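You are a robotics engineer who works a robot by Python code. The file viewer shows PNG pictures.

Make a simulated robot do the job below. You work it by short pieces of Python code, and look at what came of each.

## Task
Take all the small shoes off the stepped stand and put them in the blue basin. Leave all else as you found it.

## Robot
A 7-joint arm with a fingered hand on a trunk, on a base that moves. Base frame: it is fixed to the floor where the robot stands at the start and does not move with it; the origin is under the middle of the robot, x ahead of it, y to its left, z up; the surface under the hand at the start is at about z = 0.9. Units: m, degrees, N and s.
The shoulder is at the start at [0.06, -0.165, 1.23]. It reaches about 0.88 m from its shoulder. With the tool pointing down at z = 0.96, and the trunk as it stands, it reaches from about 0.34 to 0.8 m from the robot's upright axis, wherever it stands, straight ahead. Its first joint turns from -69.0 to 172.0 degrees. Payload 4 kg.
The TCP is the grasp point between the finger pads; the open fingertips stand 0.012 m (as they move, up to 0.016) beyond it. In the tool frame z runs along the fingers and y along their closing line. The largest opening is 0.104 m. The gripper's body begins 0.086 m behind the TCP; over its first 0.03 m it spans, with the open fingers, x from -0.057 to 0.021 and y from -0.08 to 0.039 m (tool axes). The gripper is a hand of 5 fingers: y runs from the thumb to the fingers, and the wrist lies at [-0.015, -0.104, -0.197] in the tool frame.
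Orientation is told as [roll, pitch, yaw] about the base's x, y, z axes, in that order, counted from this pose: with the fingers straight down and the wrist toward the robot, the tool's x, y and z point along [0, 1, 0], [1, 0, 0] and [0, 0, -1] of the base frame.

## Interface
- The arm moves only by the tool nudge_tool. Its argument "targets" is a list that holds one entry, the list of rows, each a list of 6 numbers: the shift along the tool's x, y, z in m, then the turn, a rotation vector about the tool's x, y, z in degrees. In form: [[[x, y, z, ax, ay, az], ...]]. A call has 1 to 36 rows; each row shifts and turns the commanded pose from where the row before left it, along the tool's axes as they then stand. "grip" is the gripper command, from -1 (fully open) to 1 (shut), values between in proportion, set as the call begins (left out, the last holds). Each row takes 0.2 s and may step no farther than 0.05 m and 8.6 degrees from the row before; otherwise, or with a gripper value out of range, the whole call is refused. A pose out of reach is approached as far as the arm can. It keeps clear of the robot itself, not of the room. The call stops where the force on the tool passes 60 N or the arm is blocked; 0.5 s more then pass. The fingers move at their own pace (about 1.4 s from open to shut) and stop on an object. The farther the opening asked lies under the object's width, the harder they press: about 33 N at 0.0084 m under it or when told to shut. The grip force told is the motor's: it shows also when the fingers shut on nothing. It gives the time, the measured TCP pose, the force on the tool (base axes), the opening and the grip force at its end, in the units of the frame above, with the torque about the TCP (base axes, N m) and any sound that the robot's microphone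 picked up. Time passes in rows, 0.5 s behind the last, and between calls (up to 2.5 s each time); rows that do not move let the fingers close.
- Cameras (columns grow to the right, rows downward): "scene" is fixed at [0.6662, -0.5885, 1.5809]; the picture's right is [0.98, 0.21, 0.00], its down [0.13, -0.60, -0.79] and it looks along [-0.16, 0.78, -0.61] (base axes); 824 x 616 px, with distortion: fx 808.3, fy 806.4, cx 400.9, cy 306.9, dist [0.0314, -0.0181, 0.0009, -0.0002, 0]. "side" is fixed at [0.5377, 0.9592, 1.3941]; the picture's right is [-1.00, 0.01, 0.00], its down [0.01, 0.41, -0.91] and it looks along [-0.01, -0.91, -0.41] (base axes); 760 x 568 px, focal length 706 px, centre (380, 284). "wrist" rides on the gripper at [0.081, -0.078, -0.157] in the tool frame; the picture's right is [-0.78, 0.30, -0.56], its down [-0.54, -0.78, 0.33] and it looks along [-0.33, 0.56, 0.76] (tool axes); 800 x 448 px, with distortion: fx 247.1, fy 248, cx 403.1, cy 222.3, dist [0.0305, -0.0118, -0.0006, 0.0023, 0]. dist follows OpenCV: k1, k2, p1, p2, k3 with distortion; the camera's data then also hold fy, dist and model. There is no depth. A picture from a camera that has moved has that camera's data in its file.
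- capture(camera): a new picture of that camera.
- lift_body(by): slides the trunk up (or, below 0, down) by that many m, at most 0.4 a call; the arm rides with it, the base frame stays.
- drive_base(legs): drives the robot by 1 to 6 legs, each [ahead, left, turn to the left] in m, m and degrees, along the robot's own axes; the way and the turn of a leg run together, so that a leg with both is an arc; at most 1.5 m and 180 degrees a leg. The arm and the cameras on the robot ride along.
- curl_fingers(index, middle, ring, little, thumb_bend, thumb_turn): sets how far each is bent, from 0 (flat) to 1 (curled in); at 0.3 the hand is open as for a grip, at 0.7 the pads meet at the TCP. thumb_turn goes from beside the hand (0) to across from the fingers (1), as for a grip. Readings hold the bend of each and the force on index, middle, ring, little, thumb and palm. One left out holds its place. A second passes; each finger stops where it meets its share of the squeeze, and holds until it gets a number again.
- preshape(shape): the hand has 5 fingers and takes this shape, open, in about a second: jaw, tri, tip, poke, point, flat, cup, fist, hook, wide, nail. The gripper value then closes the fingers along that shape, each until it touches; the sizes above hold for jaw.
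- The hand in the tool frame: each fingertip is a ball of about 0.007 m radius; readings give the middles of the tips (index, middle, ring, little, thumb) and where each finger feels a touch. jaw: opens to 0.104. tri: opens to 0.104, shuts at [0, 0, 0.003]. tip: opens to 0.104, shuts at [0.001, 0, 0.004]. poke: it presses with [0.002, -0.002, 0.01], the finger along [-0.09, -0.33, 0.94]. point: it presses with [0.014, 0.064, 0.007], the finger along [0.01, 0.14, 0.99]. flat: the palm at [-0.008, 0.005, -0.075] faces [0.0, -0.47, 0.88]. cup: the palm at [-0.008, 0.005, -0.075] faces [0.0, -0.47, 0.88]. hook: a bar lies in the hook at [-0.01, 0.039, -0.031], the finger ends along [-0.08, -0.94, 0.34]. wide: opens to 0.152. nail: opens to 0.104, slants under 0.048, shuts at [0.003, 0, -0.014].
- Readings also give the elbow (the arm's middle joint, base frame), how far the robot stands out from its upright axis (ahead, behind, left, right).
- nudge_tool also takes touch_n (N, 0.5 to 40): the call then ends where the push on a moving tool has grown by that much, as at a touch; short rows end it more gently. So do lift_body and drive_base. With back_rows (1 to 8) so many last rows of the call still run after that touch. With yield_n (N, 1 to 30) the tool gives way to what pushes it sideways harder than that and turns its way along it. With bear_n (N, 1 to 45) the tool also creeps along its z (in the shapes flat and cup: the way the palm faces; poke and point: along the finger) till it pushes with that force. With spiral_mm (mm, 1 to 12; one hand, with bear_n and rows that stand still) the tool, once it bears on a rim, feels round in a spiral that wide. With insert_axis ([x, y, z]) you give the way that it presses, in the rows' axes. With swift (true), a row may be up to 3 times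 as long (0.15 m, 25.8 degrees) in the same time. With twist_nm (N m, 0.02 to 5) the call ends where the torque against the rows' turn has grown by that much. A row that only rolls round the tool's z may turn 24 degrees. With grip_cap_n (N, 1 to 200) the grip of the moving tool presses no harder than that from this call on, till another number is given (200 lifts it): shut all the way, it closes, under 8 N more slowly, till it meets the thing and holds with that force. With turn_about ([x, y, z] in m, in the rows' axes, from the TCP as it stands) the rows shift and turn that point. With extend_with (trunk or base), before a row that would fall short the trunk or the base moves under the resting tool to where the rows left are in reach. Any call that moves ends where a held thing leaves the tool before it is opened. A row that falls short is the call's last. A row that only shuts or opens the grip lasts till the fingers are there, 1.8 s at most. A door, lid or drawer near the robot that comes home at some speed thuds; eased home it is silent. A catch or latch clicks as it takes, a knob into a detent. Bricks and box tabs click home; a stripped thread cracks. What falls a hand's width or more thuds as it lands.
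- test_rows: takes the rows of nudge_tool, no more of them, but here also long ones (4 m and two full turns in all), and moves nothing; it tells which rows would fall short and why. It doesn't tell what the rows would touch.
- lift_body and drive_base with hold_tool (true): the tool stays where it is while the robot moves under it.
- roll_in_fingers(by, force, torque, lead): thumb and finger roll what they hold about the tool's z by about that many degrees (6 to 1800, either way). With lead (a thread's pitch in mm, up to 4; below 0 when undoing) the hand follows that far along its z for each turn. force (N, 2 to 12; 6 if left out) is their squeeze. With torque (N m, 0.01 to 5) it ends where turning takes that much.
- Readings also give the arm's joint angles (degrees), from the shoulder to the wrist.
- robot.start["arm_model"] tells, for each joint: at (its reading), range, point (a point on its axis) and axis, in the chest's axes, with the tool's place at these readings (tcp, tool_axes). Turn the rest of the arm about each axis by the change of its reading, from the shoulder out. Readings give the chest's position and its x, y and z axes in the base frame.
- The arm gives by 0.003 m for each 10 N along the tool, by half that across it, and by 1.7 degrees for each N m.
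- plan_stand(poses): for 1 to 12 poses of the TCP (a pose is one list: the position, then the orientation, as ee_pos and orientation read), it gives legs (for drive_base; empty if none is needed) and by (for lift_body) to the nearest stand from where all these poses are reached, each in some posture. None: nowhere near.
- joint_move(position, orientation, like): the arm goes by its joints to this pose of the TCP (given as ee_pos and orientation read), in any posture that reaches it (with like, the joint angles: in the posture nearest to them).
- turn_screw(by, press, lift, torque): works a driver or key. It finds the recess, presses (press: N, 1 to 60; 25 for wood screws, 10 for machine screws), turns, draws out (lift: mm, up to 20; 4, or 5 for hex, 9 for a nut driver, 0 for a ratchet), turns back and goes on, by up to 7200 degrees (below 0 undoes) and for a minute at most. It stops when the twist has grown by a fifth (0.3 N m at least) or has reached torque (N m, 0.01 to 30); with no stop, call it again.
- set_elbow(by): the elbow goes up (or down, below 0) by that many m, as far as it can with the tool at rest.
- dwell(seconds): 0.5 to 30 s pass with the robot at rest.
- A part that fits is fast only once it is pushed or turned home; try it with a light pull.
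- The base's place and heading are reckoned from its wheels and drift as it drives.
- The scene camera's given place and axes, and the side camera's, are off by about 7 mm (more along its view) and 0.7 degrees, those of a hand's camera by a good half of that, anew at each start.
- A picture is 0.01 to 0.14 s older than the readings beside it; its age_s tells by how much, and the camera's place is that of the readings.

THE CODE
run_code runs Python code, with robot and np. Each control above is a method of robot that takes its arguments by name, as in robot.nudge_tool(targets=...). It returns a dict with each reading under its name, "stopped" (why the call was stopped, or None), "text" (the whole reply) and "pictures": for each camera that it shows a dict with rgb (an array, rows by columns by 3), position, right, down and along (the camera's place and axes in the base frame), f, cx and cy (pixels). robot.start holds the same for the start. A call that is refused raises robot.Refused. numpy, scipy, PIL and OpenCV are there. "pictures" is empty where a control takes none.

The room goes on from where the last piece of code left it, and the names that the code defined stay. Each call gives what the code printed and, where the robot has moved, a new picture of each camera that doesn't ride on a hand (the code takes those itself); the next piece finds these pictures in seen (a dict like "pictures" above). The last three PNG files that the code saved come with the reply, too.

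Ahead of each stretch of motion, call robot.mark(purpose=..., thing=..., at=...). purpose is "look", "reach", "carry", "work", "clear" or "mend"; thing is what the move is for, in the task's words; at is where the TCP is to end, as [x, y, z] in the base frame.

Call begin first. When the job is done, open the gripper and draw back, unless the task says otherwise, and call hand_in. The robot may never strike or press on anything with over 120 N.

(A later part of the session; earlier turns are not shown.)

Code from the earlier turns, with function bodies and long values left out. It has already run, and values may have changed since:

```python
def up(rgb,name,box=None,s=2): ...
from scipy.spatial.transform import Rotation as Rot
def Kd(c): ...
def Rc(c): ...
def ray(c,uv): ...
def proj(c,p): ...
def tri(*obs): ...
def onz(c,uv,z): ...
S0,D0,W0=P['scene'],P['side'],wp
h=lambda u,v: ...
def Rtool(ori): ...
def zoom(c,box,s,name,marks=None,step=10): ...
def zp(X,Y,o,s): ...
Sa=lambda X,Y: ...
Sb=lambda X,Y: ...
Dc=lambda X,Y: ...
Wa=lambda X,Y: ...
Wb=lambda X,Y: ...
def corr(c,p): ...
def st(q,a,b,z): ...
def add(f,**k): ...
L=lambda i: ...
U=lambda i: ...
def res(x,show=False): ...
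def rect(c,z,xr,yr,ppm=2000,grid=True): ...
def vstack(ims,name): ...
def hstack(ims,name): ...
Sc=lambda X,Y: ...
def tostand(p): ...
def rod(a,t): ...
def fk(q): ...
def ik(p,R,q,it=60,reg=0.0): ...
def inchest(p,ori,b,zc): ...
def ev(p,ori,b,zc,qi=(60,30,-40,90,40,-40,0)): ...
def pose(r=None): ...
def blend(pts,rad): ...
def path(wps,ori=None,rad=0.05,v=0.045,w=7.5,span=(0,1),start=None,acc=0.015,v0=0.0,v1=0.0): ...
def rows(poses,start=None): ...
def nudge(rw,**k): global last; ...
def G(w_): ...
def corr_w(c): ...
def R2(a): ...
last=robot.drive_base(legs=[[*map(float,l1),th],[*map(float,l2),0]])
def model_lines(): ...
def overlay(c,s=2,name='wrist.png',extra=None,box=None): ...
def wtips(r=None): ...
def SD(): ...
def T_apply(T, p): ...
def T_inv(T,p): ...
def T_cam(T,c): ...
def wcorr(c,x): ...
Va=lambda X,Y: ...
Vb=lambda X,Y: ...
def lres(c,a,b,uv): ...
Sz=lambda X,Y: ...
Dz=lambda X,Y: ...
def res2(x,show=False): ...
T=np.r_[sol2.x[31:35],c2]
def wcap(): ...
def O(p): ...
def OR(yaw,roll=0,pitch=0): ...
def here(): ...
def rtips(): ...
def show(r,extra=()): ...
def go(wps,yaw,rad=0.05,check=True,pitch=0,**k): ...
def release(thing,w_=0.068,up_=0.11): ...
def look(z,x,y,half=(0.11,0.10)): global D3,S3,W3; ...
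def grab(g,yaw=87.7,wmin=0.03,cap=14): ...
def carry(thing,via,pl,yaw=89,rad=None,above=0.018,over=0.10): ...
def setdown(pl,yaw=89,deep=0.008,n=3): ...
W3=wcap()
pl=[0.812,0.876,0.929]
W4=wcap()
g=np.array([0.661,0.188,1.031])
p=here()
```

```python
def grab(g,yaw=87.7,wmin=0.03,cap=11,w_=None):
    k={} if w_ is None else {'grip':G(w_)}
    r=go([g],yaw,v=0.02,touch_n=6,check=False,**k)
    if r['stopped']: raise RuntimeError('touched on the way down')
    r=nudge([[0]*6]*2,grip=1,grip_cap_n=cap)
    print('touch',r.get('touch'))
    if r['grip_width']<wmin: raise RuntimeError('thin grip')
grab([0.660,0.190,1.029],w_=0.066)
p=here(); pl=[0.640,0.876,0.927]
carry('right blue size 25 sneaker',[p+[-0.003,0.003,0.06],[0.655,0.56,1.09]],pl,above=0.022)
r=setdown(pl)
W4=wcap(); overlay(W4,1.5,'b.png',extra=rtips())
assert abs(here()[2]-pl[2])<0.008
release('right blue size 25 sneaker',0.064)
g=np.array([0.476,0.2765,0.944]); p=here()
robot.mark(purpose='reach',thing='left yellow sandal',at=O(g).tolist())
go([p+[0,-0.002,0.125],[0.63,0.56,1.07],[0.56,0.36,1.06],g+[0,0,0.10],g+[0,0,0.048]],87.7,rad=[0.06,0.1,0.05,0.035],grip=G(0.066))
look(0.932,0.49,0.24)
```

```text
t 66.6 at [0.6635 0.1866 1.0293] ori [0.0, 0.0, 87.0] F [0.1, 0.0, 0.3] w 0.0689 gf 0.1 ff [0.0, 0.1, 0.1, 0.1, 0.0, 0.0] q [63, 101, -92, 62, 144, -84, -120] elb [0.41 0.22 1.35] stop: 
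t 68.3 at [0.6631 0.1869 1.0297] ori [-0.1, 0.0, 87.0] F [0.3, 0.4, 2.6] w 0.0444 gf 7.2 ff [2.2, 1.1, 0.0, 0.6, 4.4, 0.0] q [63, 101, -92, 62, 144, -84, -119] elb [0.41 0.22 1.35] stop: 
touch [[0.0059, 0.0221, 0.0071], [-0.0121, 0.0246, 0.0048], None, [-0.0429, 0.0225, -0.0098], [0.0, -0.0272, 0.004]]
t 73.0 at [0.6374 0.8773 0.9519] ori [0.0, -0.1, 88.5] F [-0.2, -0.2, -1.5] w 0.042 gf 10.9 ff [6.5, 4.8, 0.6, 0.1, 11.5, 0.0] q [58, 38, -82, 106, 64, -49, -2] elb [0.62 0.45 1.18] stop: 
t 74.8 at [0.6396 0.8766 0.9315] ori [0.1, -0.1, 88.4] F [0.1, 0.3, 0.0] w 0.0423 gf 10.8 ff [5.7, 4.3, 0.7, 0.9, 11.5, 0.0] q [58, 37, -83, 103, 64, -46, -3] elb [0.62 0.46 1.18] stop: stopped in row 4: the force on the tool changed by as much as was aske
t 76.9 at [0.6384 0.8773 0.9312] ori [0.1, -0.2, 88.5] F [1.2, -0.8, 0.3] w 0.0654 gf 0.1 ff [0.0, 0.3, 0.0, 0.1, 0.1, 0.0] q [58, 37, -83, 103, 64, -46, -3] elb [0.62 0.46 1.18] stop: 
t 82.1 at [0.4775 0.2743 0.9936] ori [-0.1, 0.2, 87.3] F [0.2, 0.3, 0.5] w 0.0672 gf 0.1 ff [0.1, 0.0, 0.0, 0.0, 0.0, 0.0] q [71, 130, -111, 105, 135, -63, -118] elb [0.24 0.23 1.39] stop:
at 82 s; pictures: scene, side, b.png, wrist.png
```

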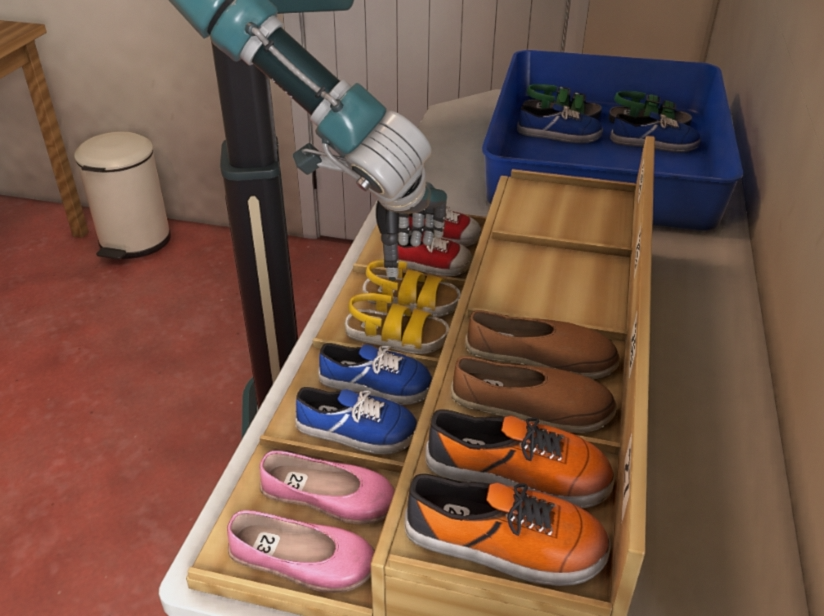

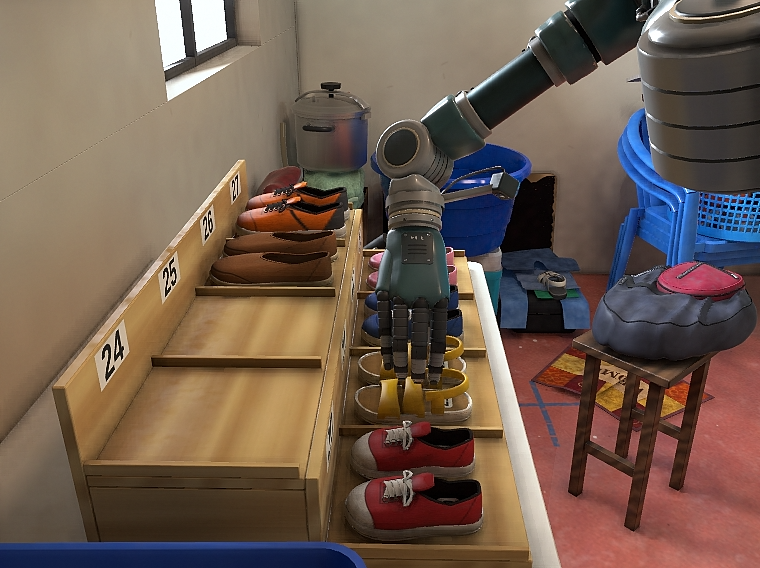

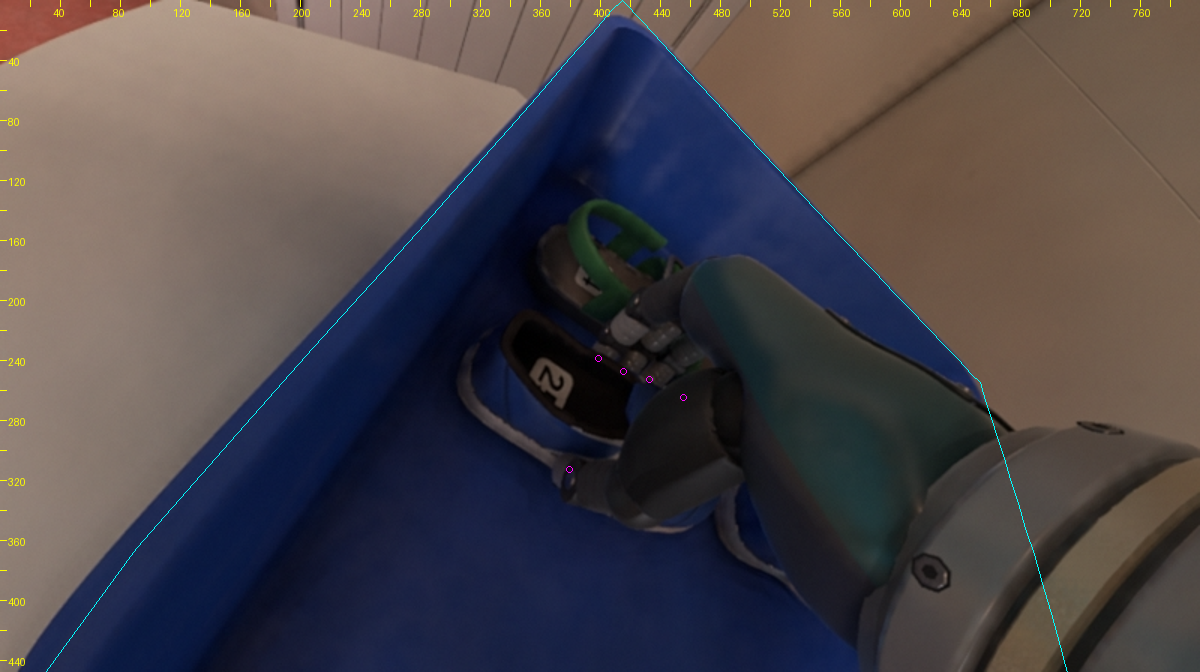

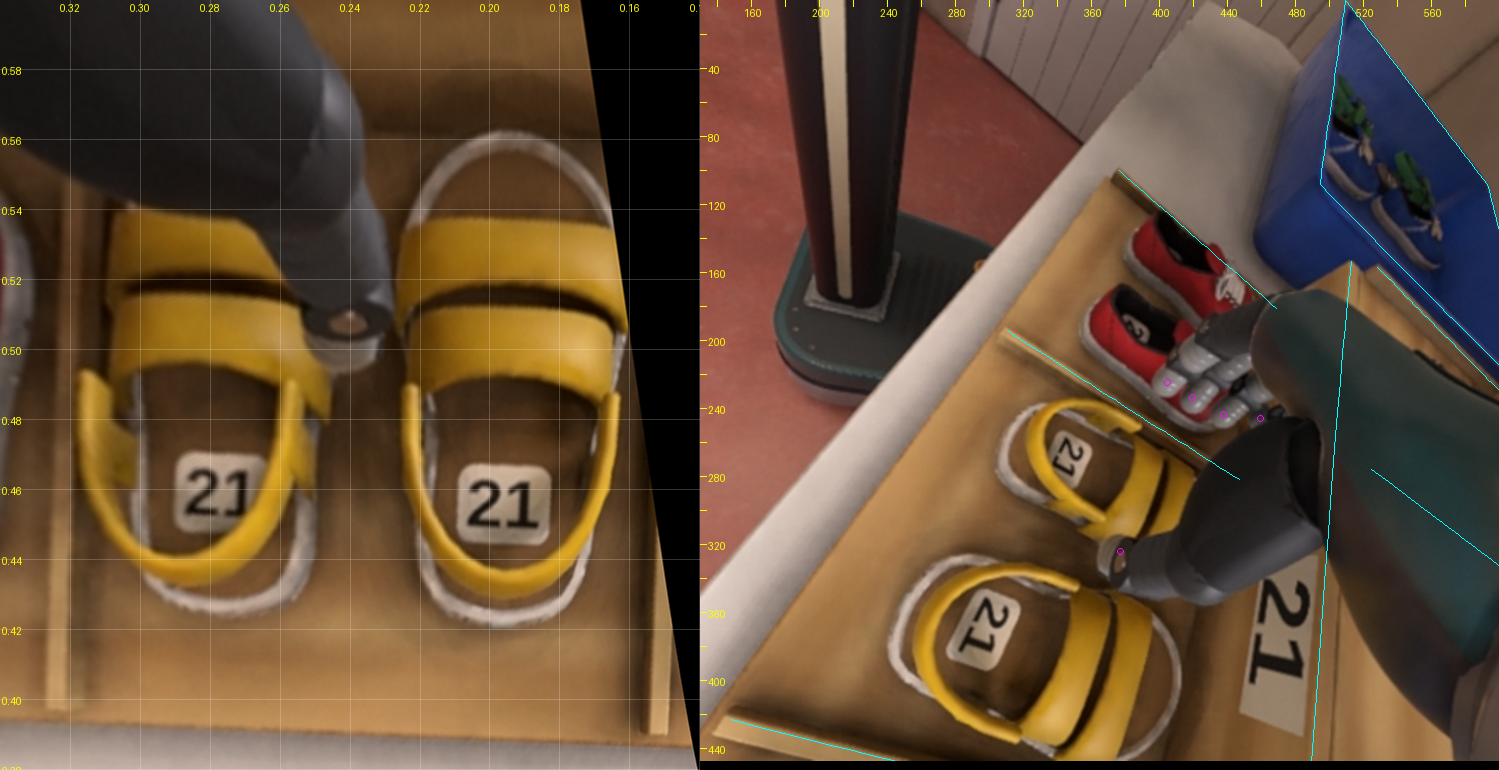

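```python
p_s,R_s=pose(robot.start)
camoff=R_s.T@(W0['position']-p_s); camR=Rc(W0)@R_s
print(camoff,camR)
def fresh():
    c=robot.capture(camera='wrist'); 
    c=c['pictures']['wrist']; R=Rc(c).T@camR; R=Rot.from_matrix(R).as_matrix(); return c['position']-R@camoff,R
def ori_of(R): return Rot.from_matrix(R@np.array([[0,1,0],[1,0,0],[0,0,-1.]])).as_euler('xyz',degrees=True)
for i in range(2):
    p,R=fresh(); print(T_apply(T,p),ori_of(R))
print(here(),last['orientation'])
```

```text
[ 0.0824 -0.0758 -0.1582] [[-0.7771  0.2959 -0.5554]
 [-0.5347 -0.776   0.3346]
 [-0.332   0.5568  0.7613]]
[0.4795 0.2725 0.9927] [-0.3351  0.1897 87.2191]
[0.4795 0.2725 0.9927] [-0.3351  0.1897 87.2191]
[0.4775 0.2743 0.9936] [-0.1, 0.2, 87.3]
at 82 s; pictures: none, as the robot has not moved
```

```python
grab([0.469,0.278,0.9435])
p=here(); pl=[0.800,0.796,0.929]
carry('left yellow sandal',[p+[-0.003,0,0.12],[0.56,0.36,1.07],[0.66,0.56,1.07]],pl,rad=[0.04,0.05,0.1,0.06])
r=setdown(pl)
W4=wcap(); overlay(W4,1.5,'b.png',extra=rtips())
assert abs(here()[2]-pl[2])<0.008
release('left yellow sandal',0.066)
g=np.array([0.466,0.196,0.944]); p=here()
robot.mark(purpose='reach',thing='right yellow sandal',at=O(g).tolist())
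go([p+[0,-0.002,0.125],[0.66,0.56,1.07],[0.55,0.32,1.06],g+[0,0,0.10],g+[0,0,0.048]],87.7,rad=[0.06,0.1,0.05,0.035],grip=G(0.066))
look(0.932,0.49,0.17)
```

```text
t 84.7 at [0.4697 0.2787 0.9414] ori [-0.1, -0.3, 86.9] F [-0.2, -0.3, 4.1] w 0.067 gf 0.1 ff [3.7, 0.0, 0.0, 0.0, 0.0, 0.0] q [76, 126, -122, 102, 136, -58, -123] elb [0.26 0.23 1.36] stop: 
t 86.2 at [0.4695 0.2785 0.9404] ori [-0.1, -0.1, 86.8] F [-0.2, 0.7, 0.1] w 0.0479 gf 11.2 ff [5.4, 2.7, 1.8, 0.0, 9.8, 0.0] q [76, 126, -122, 102, 135, -58, -122] elb [0.26 0.23 1.36] stop: 
touch [[0.0058, 0.0243, 0.0042], [-0.0124, 0.0271, 0.0054], [-0.0266, 0.0253, 0.0011], None, [0.0011, -0.0276, 0.0037]]
t 91.5 at [0.7962 0.7968 0.9476] ori [0.3, 0.2, 88.6] F [-0.4, -0.5, -0.7] w 0.0454 gf 10.6 ff [6.0, 2.7, 1.5, 0.0, 10.5, 0.1] q [61, 41, -74, 79, 93, -52, -42] elb [0.62 0.44 1.2 ] stop: 
t 93.3 at [0.7992 0.7979 0.9254] ori [-0.2, -0.1, 88.6] F [-0.7, -0.9, -0.8] w 0.0451 gf 10.9 ff [6.0, 3.0, 1.7, 0.0, 10.9, 0.0] q [59, 40, -74, 76, 93, -51, -44] elb [0.62 0.44 1.19] stop: stopped in row 3: the force on the tool changed by as much as was aske
t 94.8 at [0.7992 0.7979 0.9252] ori [-0.1, 0.0, 88.6] F [-0.4, 0.3, 0.0] w 0.0711 gf 0.1 ff [0.0, 0.6, 0.1, 0.0, 0.0, 0.0] q [59, 40, -74, 76, 93, -51, -44] elb [0.62 0.44 1.19] stop: 
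t 100.3 at [0.4692 0.1974 0.9919] ori [0.2, -0.4, 87.0] F [0.8, 0.6, 0.1] w 0.0691 gf 0.0 ff [0.0, 0.0, 0.0, 0.1, 0.0, 0.1] q [70, 127, -113, 89, 141, -73, -130] elb [0.26 0.23 1.38] stop:
at 100 s; pictures: scene, side, b.png, wrist.png
```

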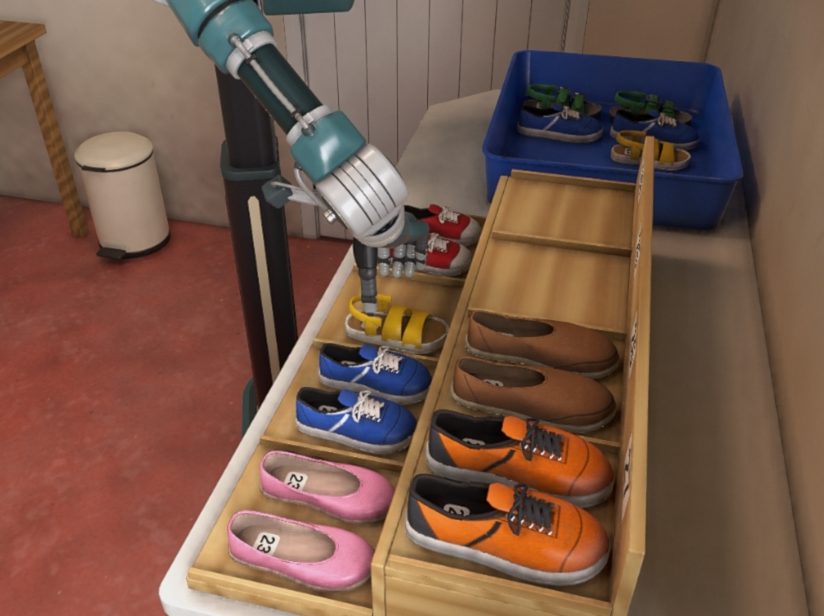

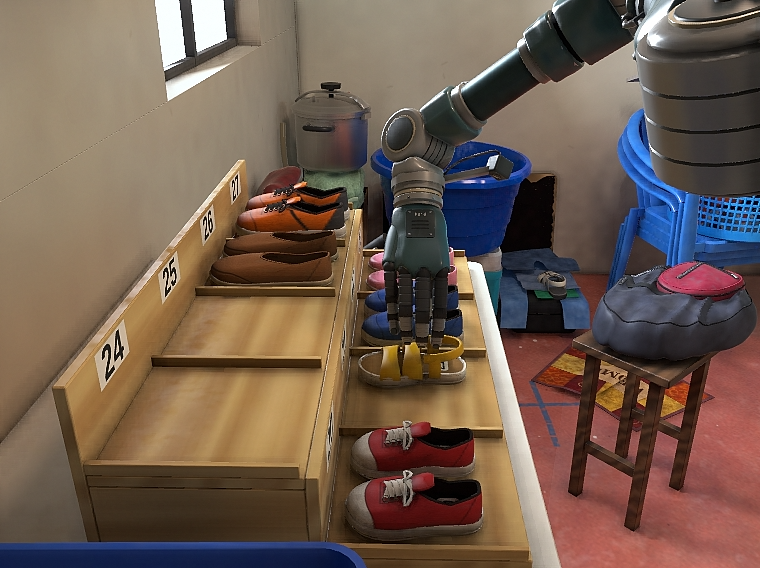

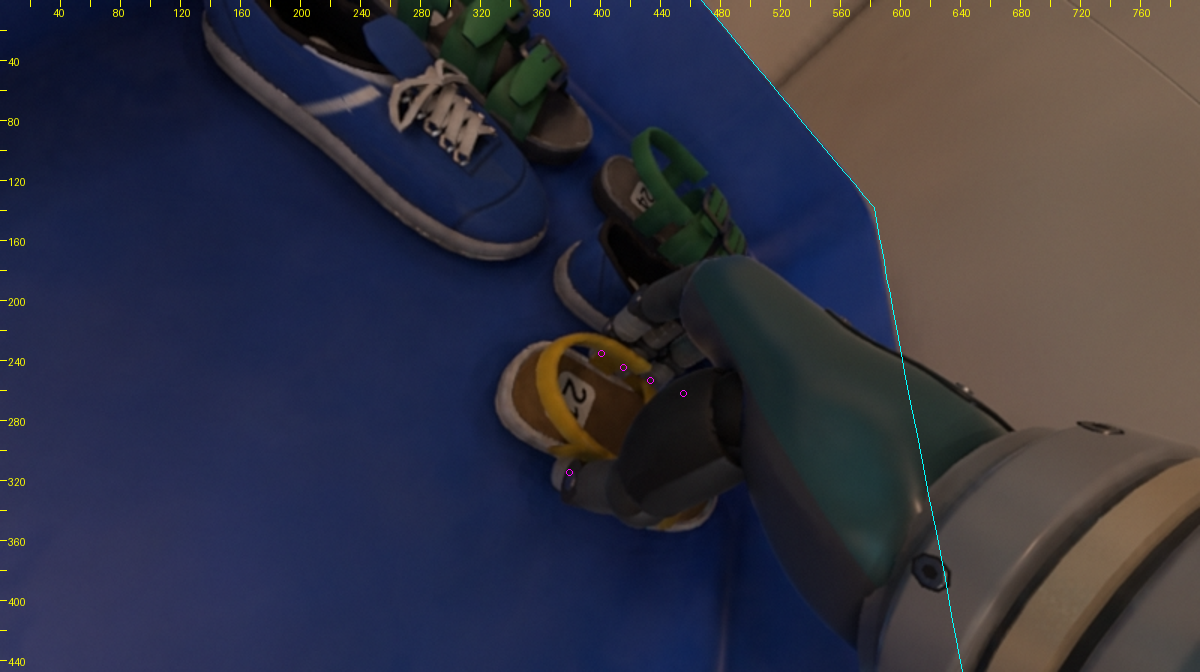

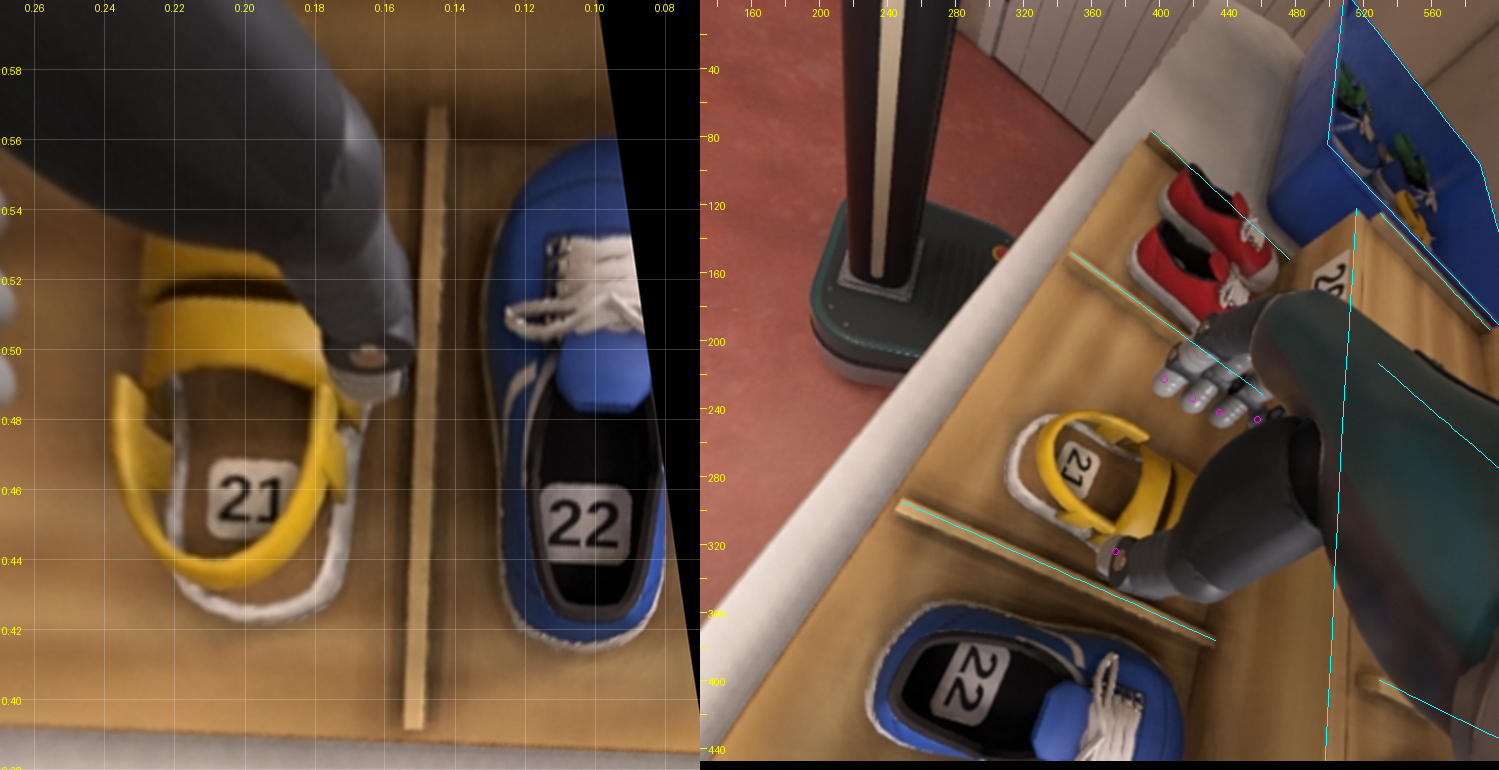

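```python
grab([0.467,0.1975,0.9445])
p=here(); pl=[0.632,0.796,0.929]
carry('right yellow sandal',[p+[-0.003,0.002,0.12],[0.55,0.32,1.07],[0.635,0.56,1.07]],pl,rad=[0.04,0.05,0.1,0.06])
r=setdown(pl)
W4=wcap(); overlay(W4,1.5,'b.png',extra=rtips())
assert abs(here()[2]-pl[2])<0.008
release('right yellow sandal',0.066)
g=np.array([0.484,0.450,0.943]); p=here()
robot.mark(purpose='reach',thing='left red shoe',at=O(g).tolist())
go([p+[0,-0.002,0.125],[0.615,0.56,1.06],g+[0,0,0.105],g+[0,0,0.048]],87.7,rad=[0.06,0.08,0.035],grip=G(0.060))
look(0.928,0.50,0.41)
```

```text
t 102.6 at [0.4641 0.1953 0.944 ] ori [0.0, 0.1, 86.9] F [-0.3, -0.4, 0.2] w 0.0691 gf 0.1 ff [0.1, 0.0, 0.1, 0.0, 0.0, 0.0] q [76, 123, -122, 85, 141, -68, -134] elb [0.27 0.22 1.36] stop: 
t 104.6 at [0.4637 0.195  0.945 ] ori [0.0, 0.1, 86.9] F [-0.6, -0.8, 0.3] w 0.0464 gf 10.4 ff [6.0, 2.8, 1.9, 0.1, 10.7, 0.0] q [76, 123, -122, 85, 141, -68, -134] elb [0.27 0.22 1.36] stop: 
touch [[0.0066, 0.0234, 0.0033], [-0.0151, 0.0246, 0.0051], [-0.0271, 0.0228, 0.0013], None, [-0.0006, -0.0299, 0.0025]]
t 110.1 at [0.6308 0.7983 0.946 ] ori [-0.2, 0.0, 89.0] F [-0.2, 0.3, -0.7] w 0.0458 gf 11.1 ff [6.4, 3.1, 1.5, 0.0, 11.2, 0.0] q [50, 50, -74, 114, 66, -49, -10] elb [0.59 0.38 1.18] stop: 
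t 111.6 at [0.6293 0.796  0.9309] ori [0.0, -0.1, 88.5] F [0.1, 0.9, 0.1] w 0.0465 gf 11.1 ff [6.3, 2.8, 1.7, 0.1, 9.8, 0.0] q [48, 50, -74, 113, 65, -48, -10] elb [0.58 0.38 1.17] stop: stopped in row 3: the force on the tool changed by as much as was aske
t 113.1 at [0.6301 0.7958 0.9302] ori [0.1, -0.1, 88.5] F [0.0, -0.8, -0.3] w 0.0666 gf 0.0 ff [0.0, 0.7, 0.1, 0.0, 0.0, 0.0] q [48, 50, -74, 113, 65, -48, -10] elb [0.58 0.38 1.17] stop: 
t 117.3 at [0.4832 0.4494 0.9895] ori [0.0, 0.0, 87.4] F [-0.8, 0.4, 0.3] w 0.0595 gf 0.1 ff [0.0, 0.0, 0.0, 0.0, 0.0, 0.1] q [53, 120, -103, 133, 127, -32, -95] elb [0.31 0.23 1.42] stop:
at 117 s; pictures: scene, side, b.png, wrist.png
```

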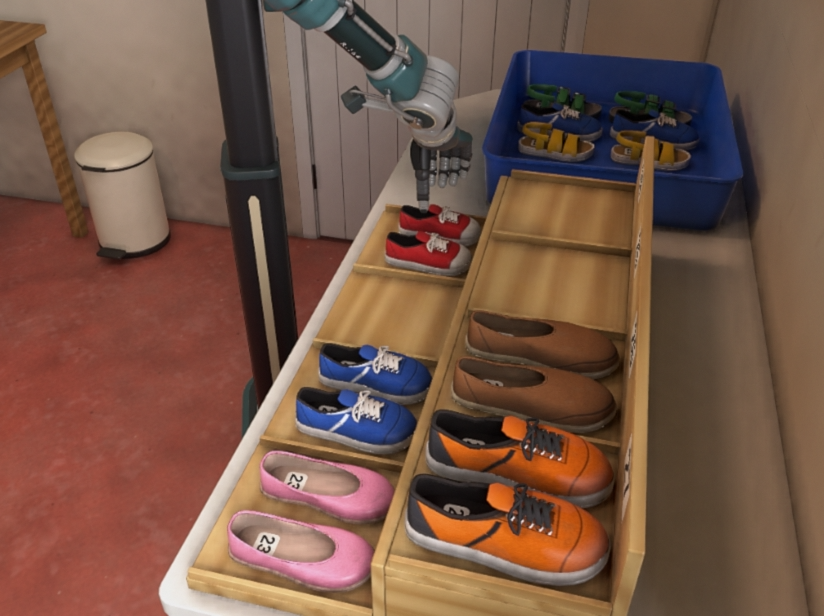

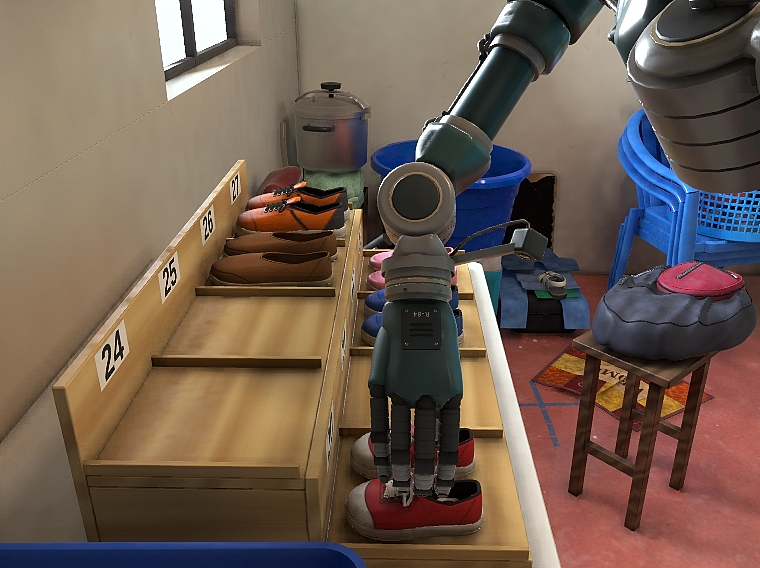

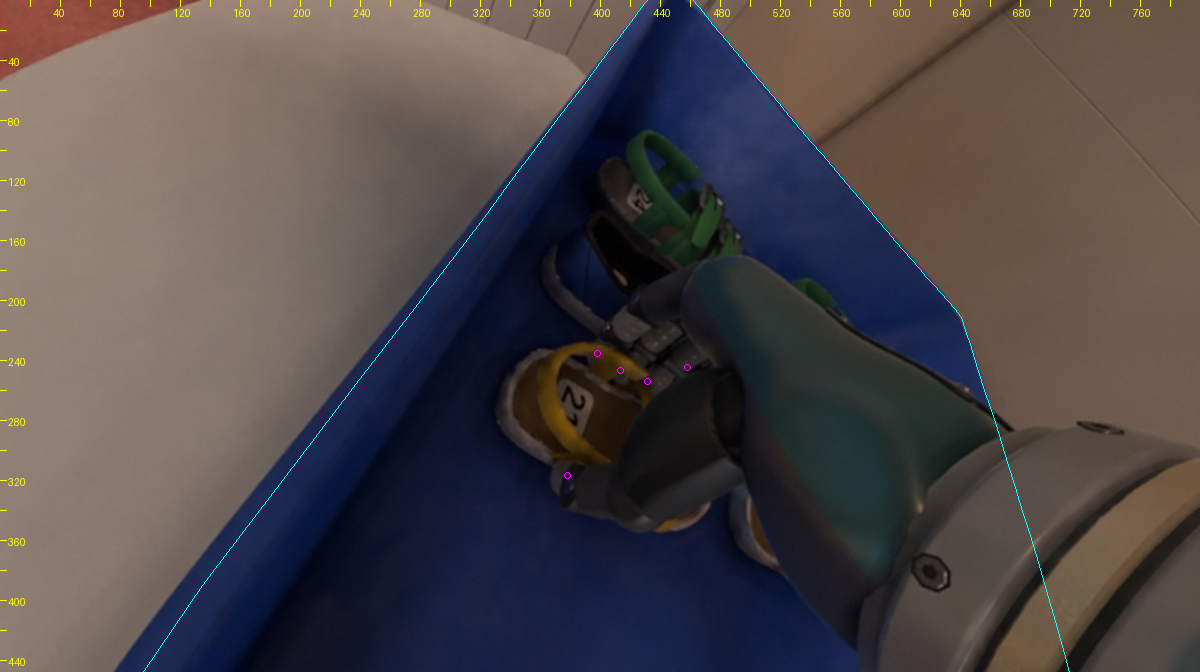

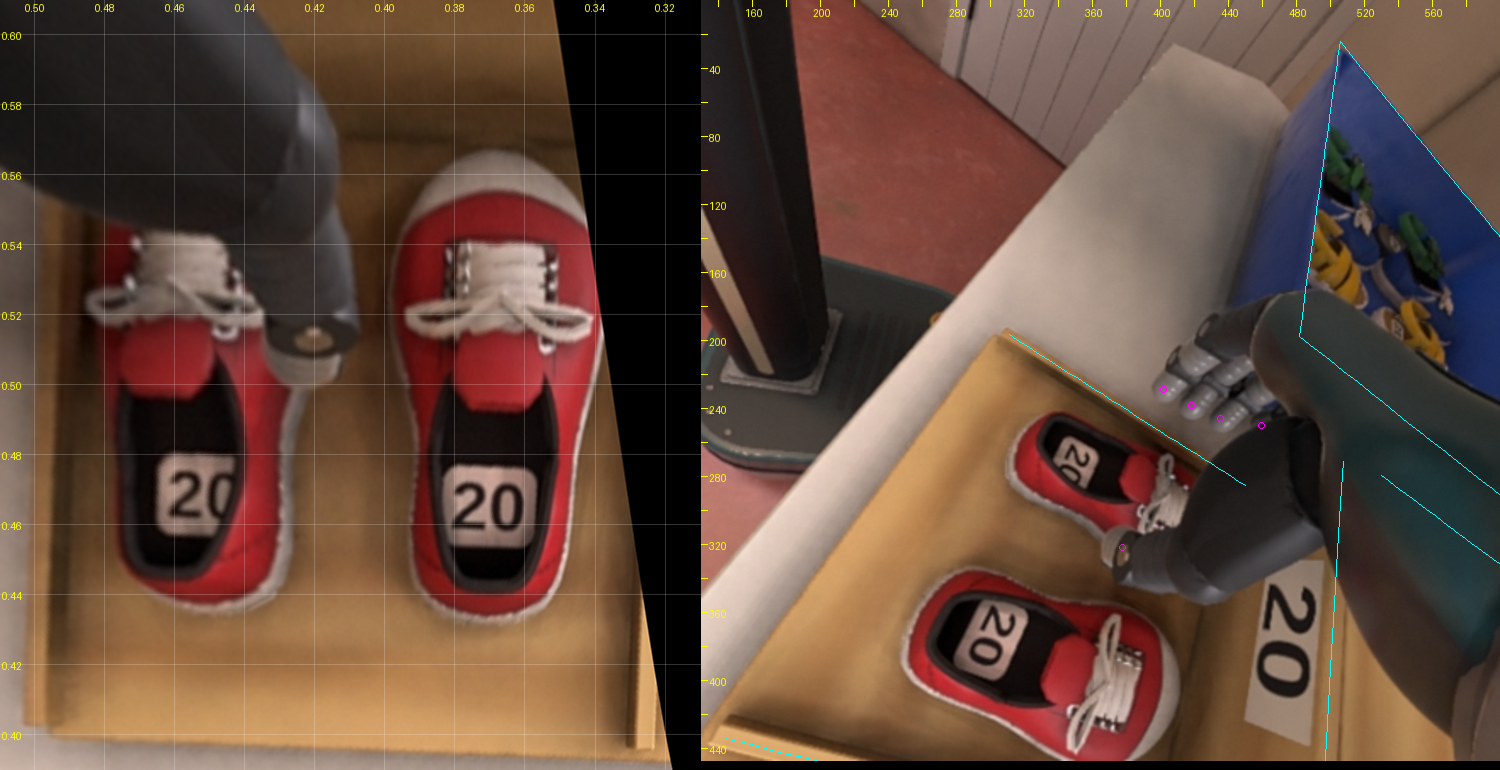

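```python
grab([0.485,0.4485,0.9405])
p=here(); pl=[0.805,0.920,0.965]
carry('left red shoe',[p+[-0.003,0,0.125],[0.64,0.57,1.07]],pl,rad=[0.04,0.1,0.05],above=0.033)
r=setdown(pl,deep=0.03)
W4=wcap(); overlay(W4,2,'b.png',extra=rtips()); S3,D3=SD(); zoom(S3,(460,0,780,240),4,'c.png',proj(S3,rtips()))
```

```text
t 119.6 at [0.4841 0.4496 0.941 ] ori [-0.1, -0.1, 86.9] F [-0.2, -0.3, -0.4] w 0.0595 gf 0.1 ff [0.0, 0.1, 0.1, 0.1, 0.0, 0.0] q [55, 113, -112, 128, 128, -26, -99] elb [0.35 0.22 1.39] stop: 
t 121.1 at [0.484  0.4493 0.9411] ori [-0.1, -0.1, 86.9] F [0.0, -0.9, 0.3] w 0.0386 gf 11.5 ff [5.6, 3.0, 0.1, 0.1, 9.0, 0.0] q [55, 113, -112, 128, 128, -26, -99] elb [0.35 0.22 1.39] stop: 
touch [[0.0064, 0.0203, 0.005], [-0.012, 0.0211, 0.0038], None, None, [-0.0003, -0.0228, 0.0033]]
t 126.1 at [0.8062 0.9206 0.9946] ori [0.2, 0.2, 88.1] F [-0.2, -0.2, -0.2] w 0.0365 gf 11.4 ff [5.7, 3.4, 0.8, 0.1, 10.2, 0.0] q [64, 22, -66, 66, 83, -60, -35] elb [0.64 0.55 1.2 ] stop: 
t 127.5 at [0.8068 0.9215 0.9836] ori [0.2, 0.4, 88.2] F [-0.1, 0.8, -0.1] w 0.0365 gf 11.0 ff [5.8, 3.7, 1.1, 0.0, 10.4, 0.1] q [63, 21, -66, 65, 82, -59, -36] elb [0.64 0.55 1.19] stop: stopped in row 2: the force on the tool changed by as much as was aske
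at 127 s; pictures: scene, side, b.png, c.png
```

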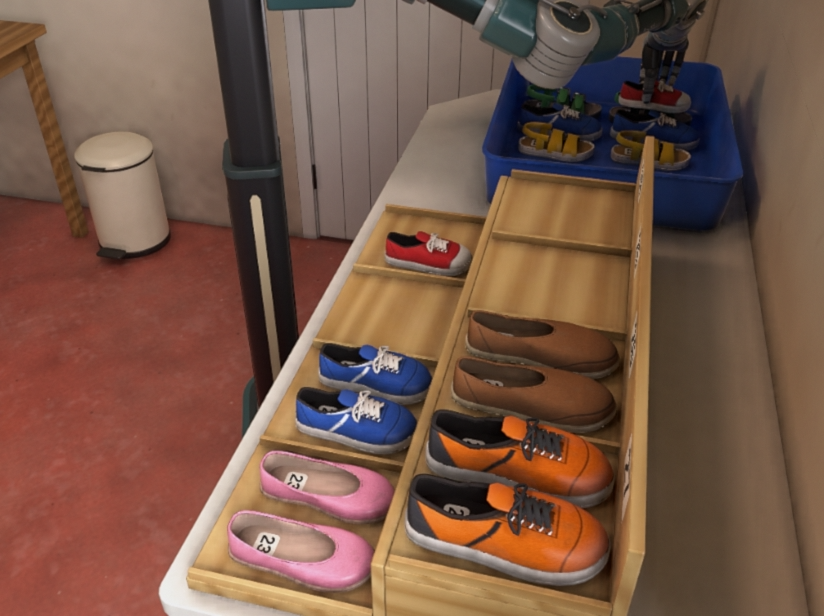

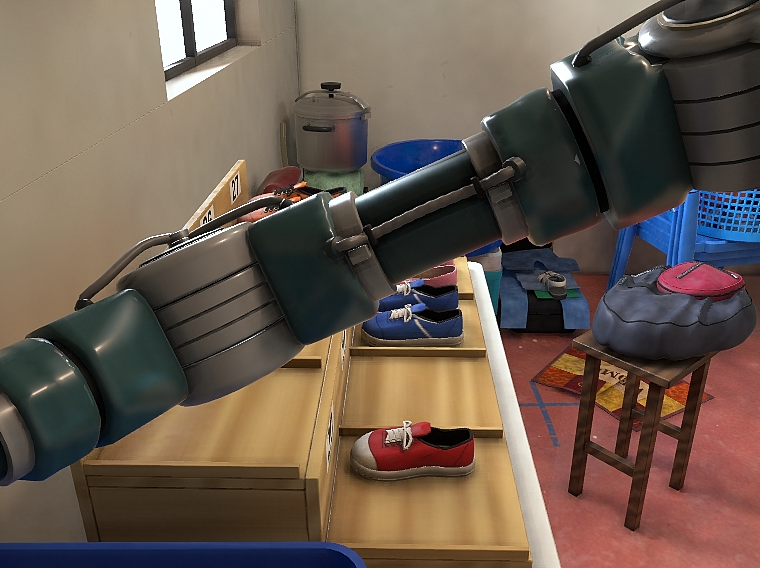

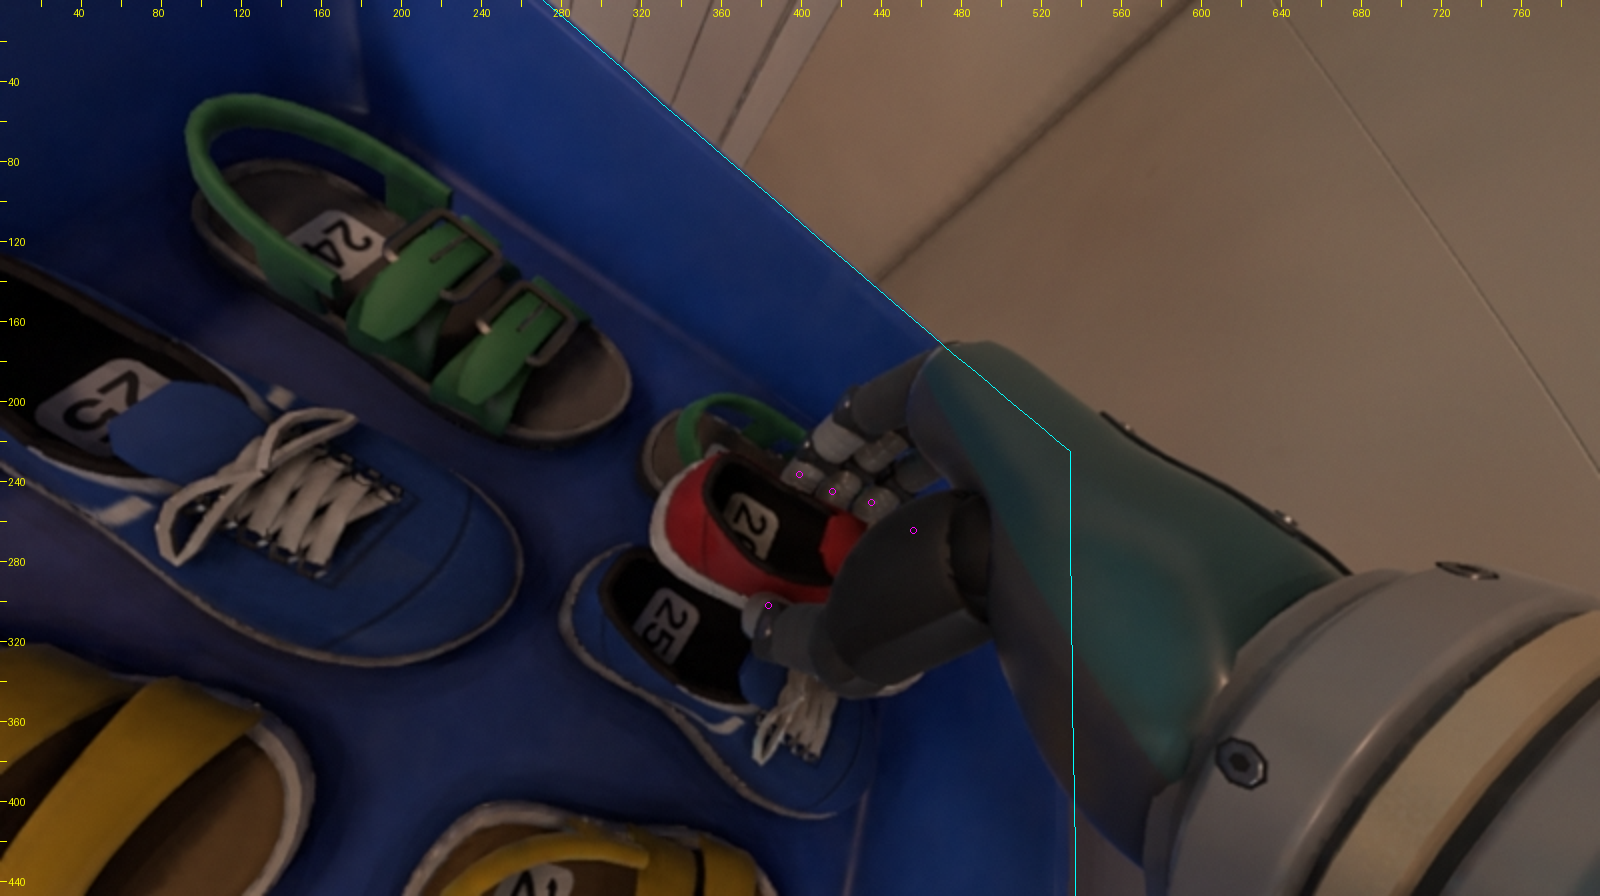

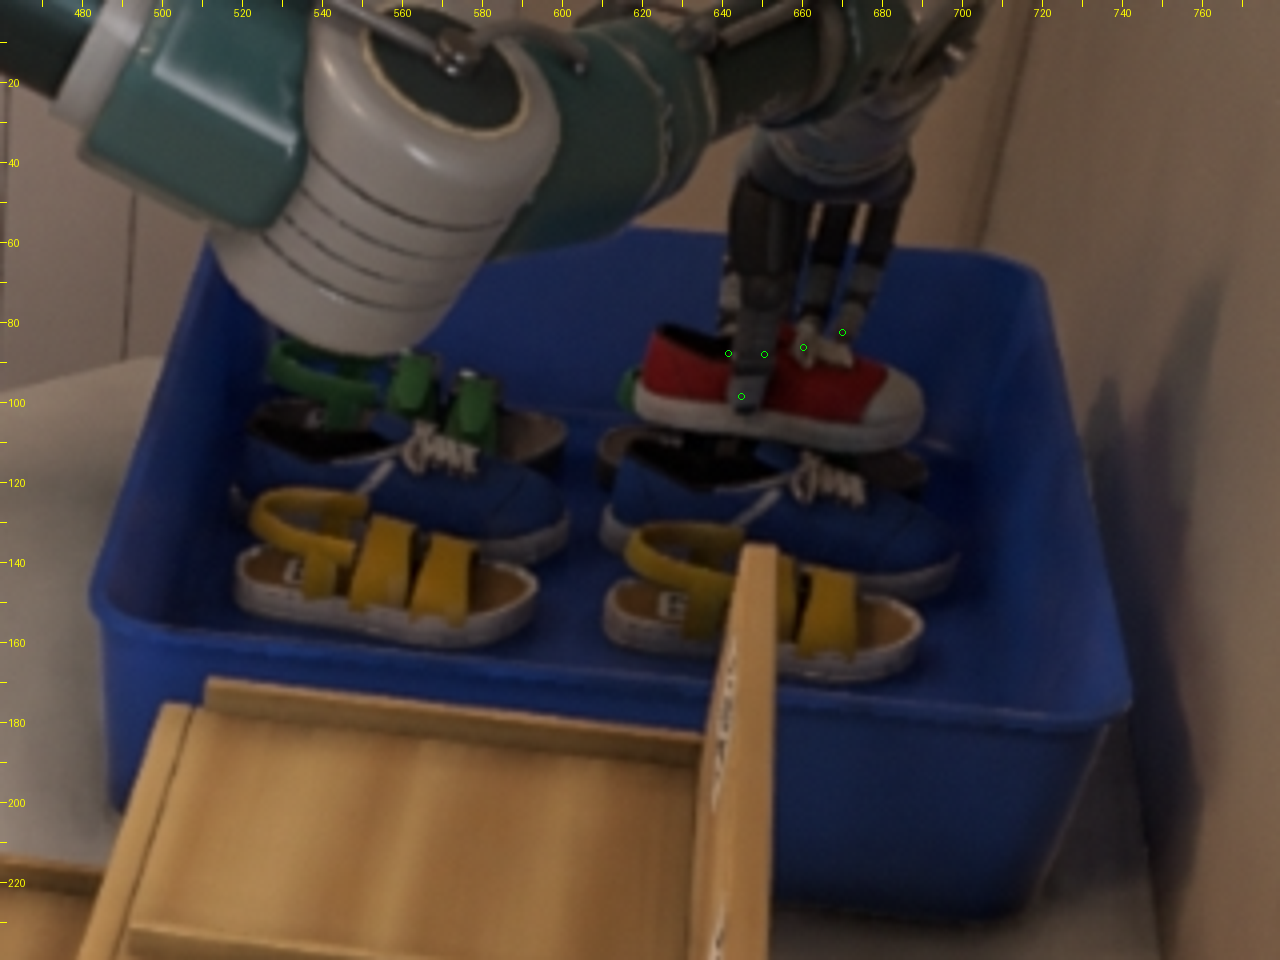

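```python
release('left red shoe',0.064,0.08)
g=np.array([0.482,0.3695,0.941]); p=here()
robot.mark(purpose='reach',thing='right red shoe',at=O(g).tolist())
go([p+[0,0,0.09],[0.635,0.56,1.07],g+[0.0,0,0.11],g+[0,0,0.05]],87.7,rad=[0.05,0.1,0.035],grip=G(0.060))
look(0.928,0.50,0.37); zoom(S3,(460,0,780,240),4,'c.png')
```

```text
t 128.9 at [0.8066 0.9197 0.9822] ori [0.3, 0.4, 88.2] F [0.1, 0.5, 0.1] w 0.0636 gf 0.1 ff [0.1, 0.1, 0.1, 0.0, 0.0, 0.0] q [63, 21, -66, 65, 82, -59, -36] elb [0.64 0.55 1.19] stop: 
t 134.0 at [0.4844 0.369  0.9903] ori [-0.4, -0.2, 87.7] F [-0.5, 0.5, -0.3] w 0.0594 gf 0.1 ff [0.0, 0.0, 0.1, 0.1, 0.1, 0.0] q [58, 126, -106, 121, 138, -45, -113] elb [0.28 0.23 1.42] stop:
at 134 s; pictures: scene, side, wrist.png, c.png
```

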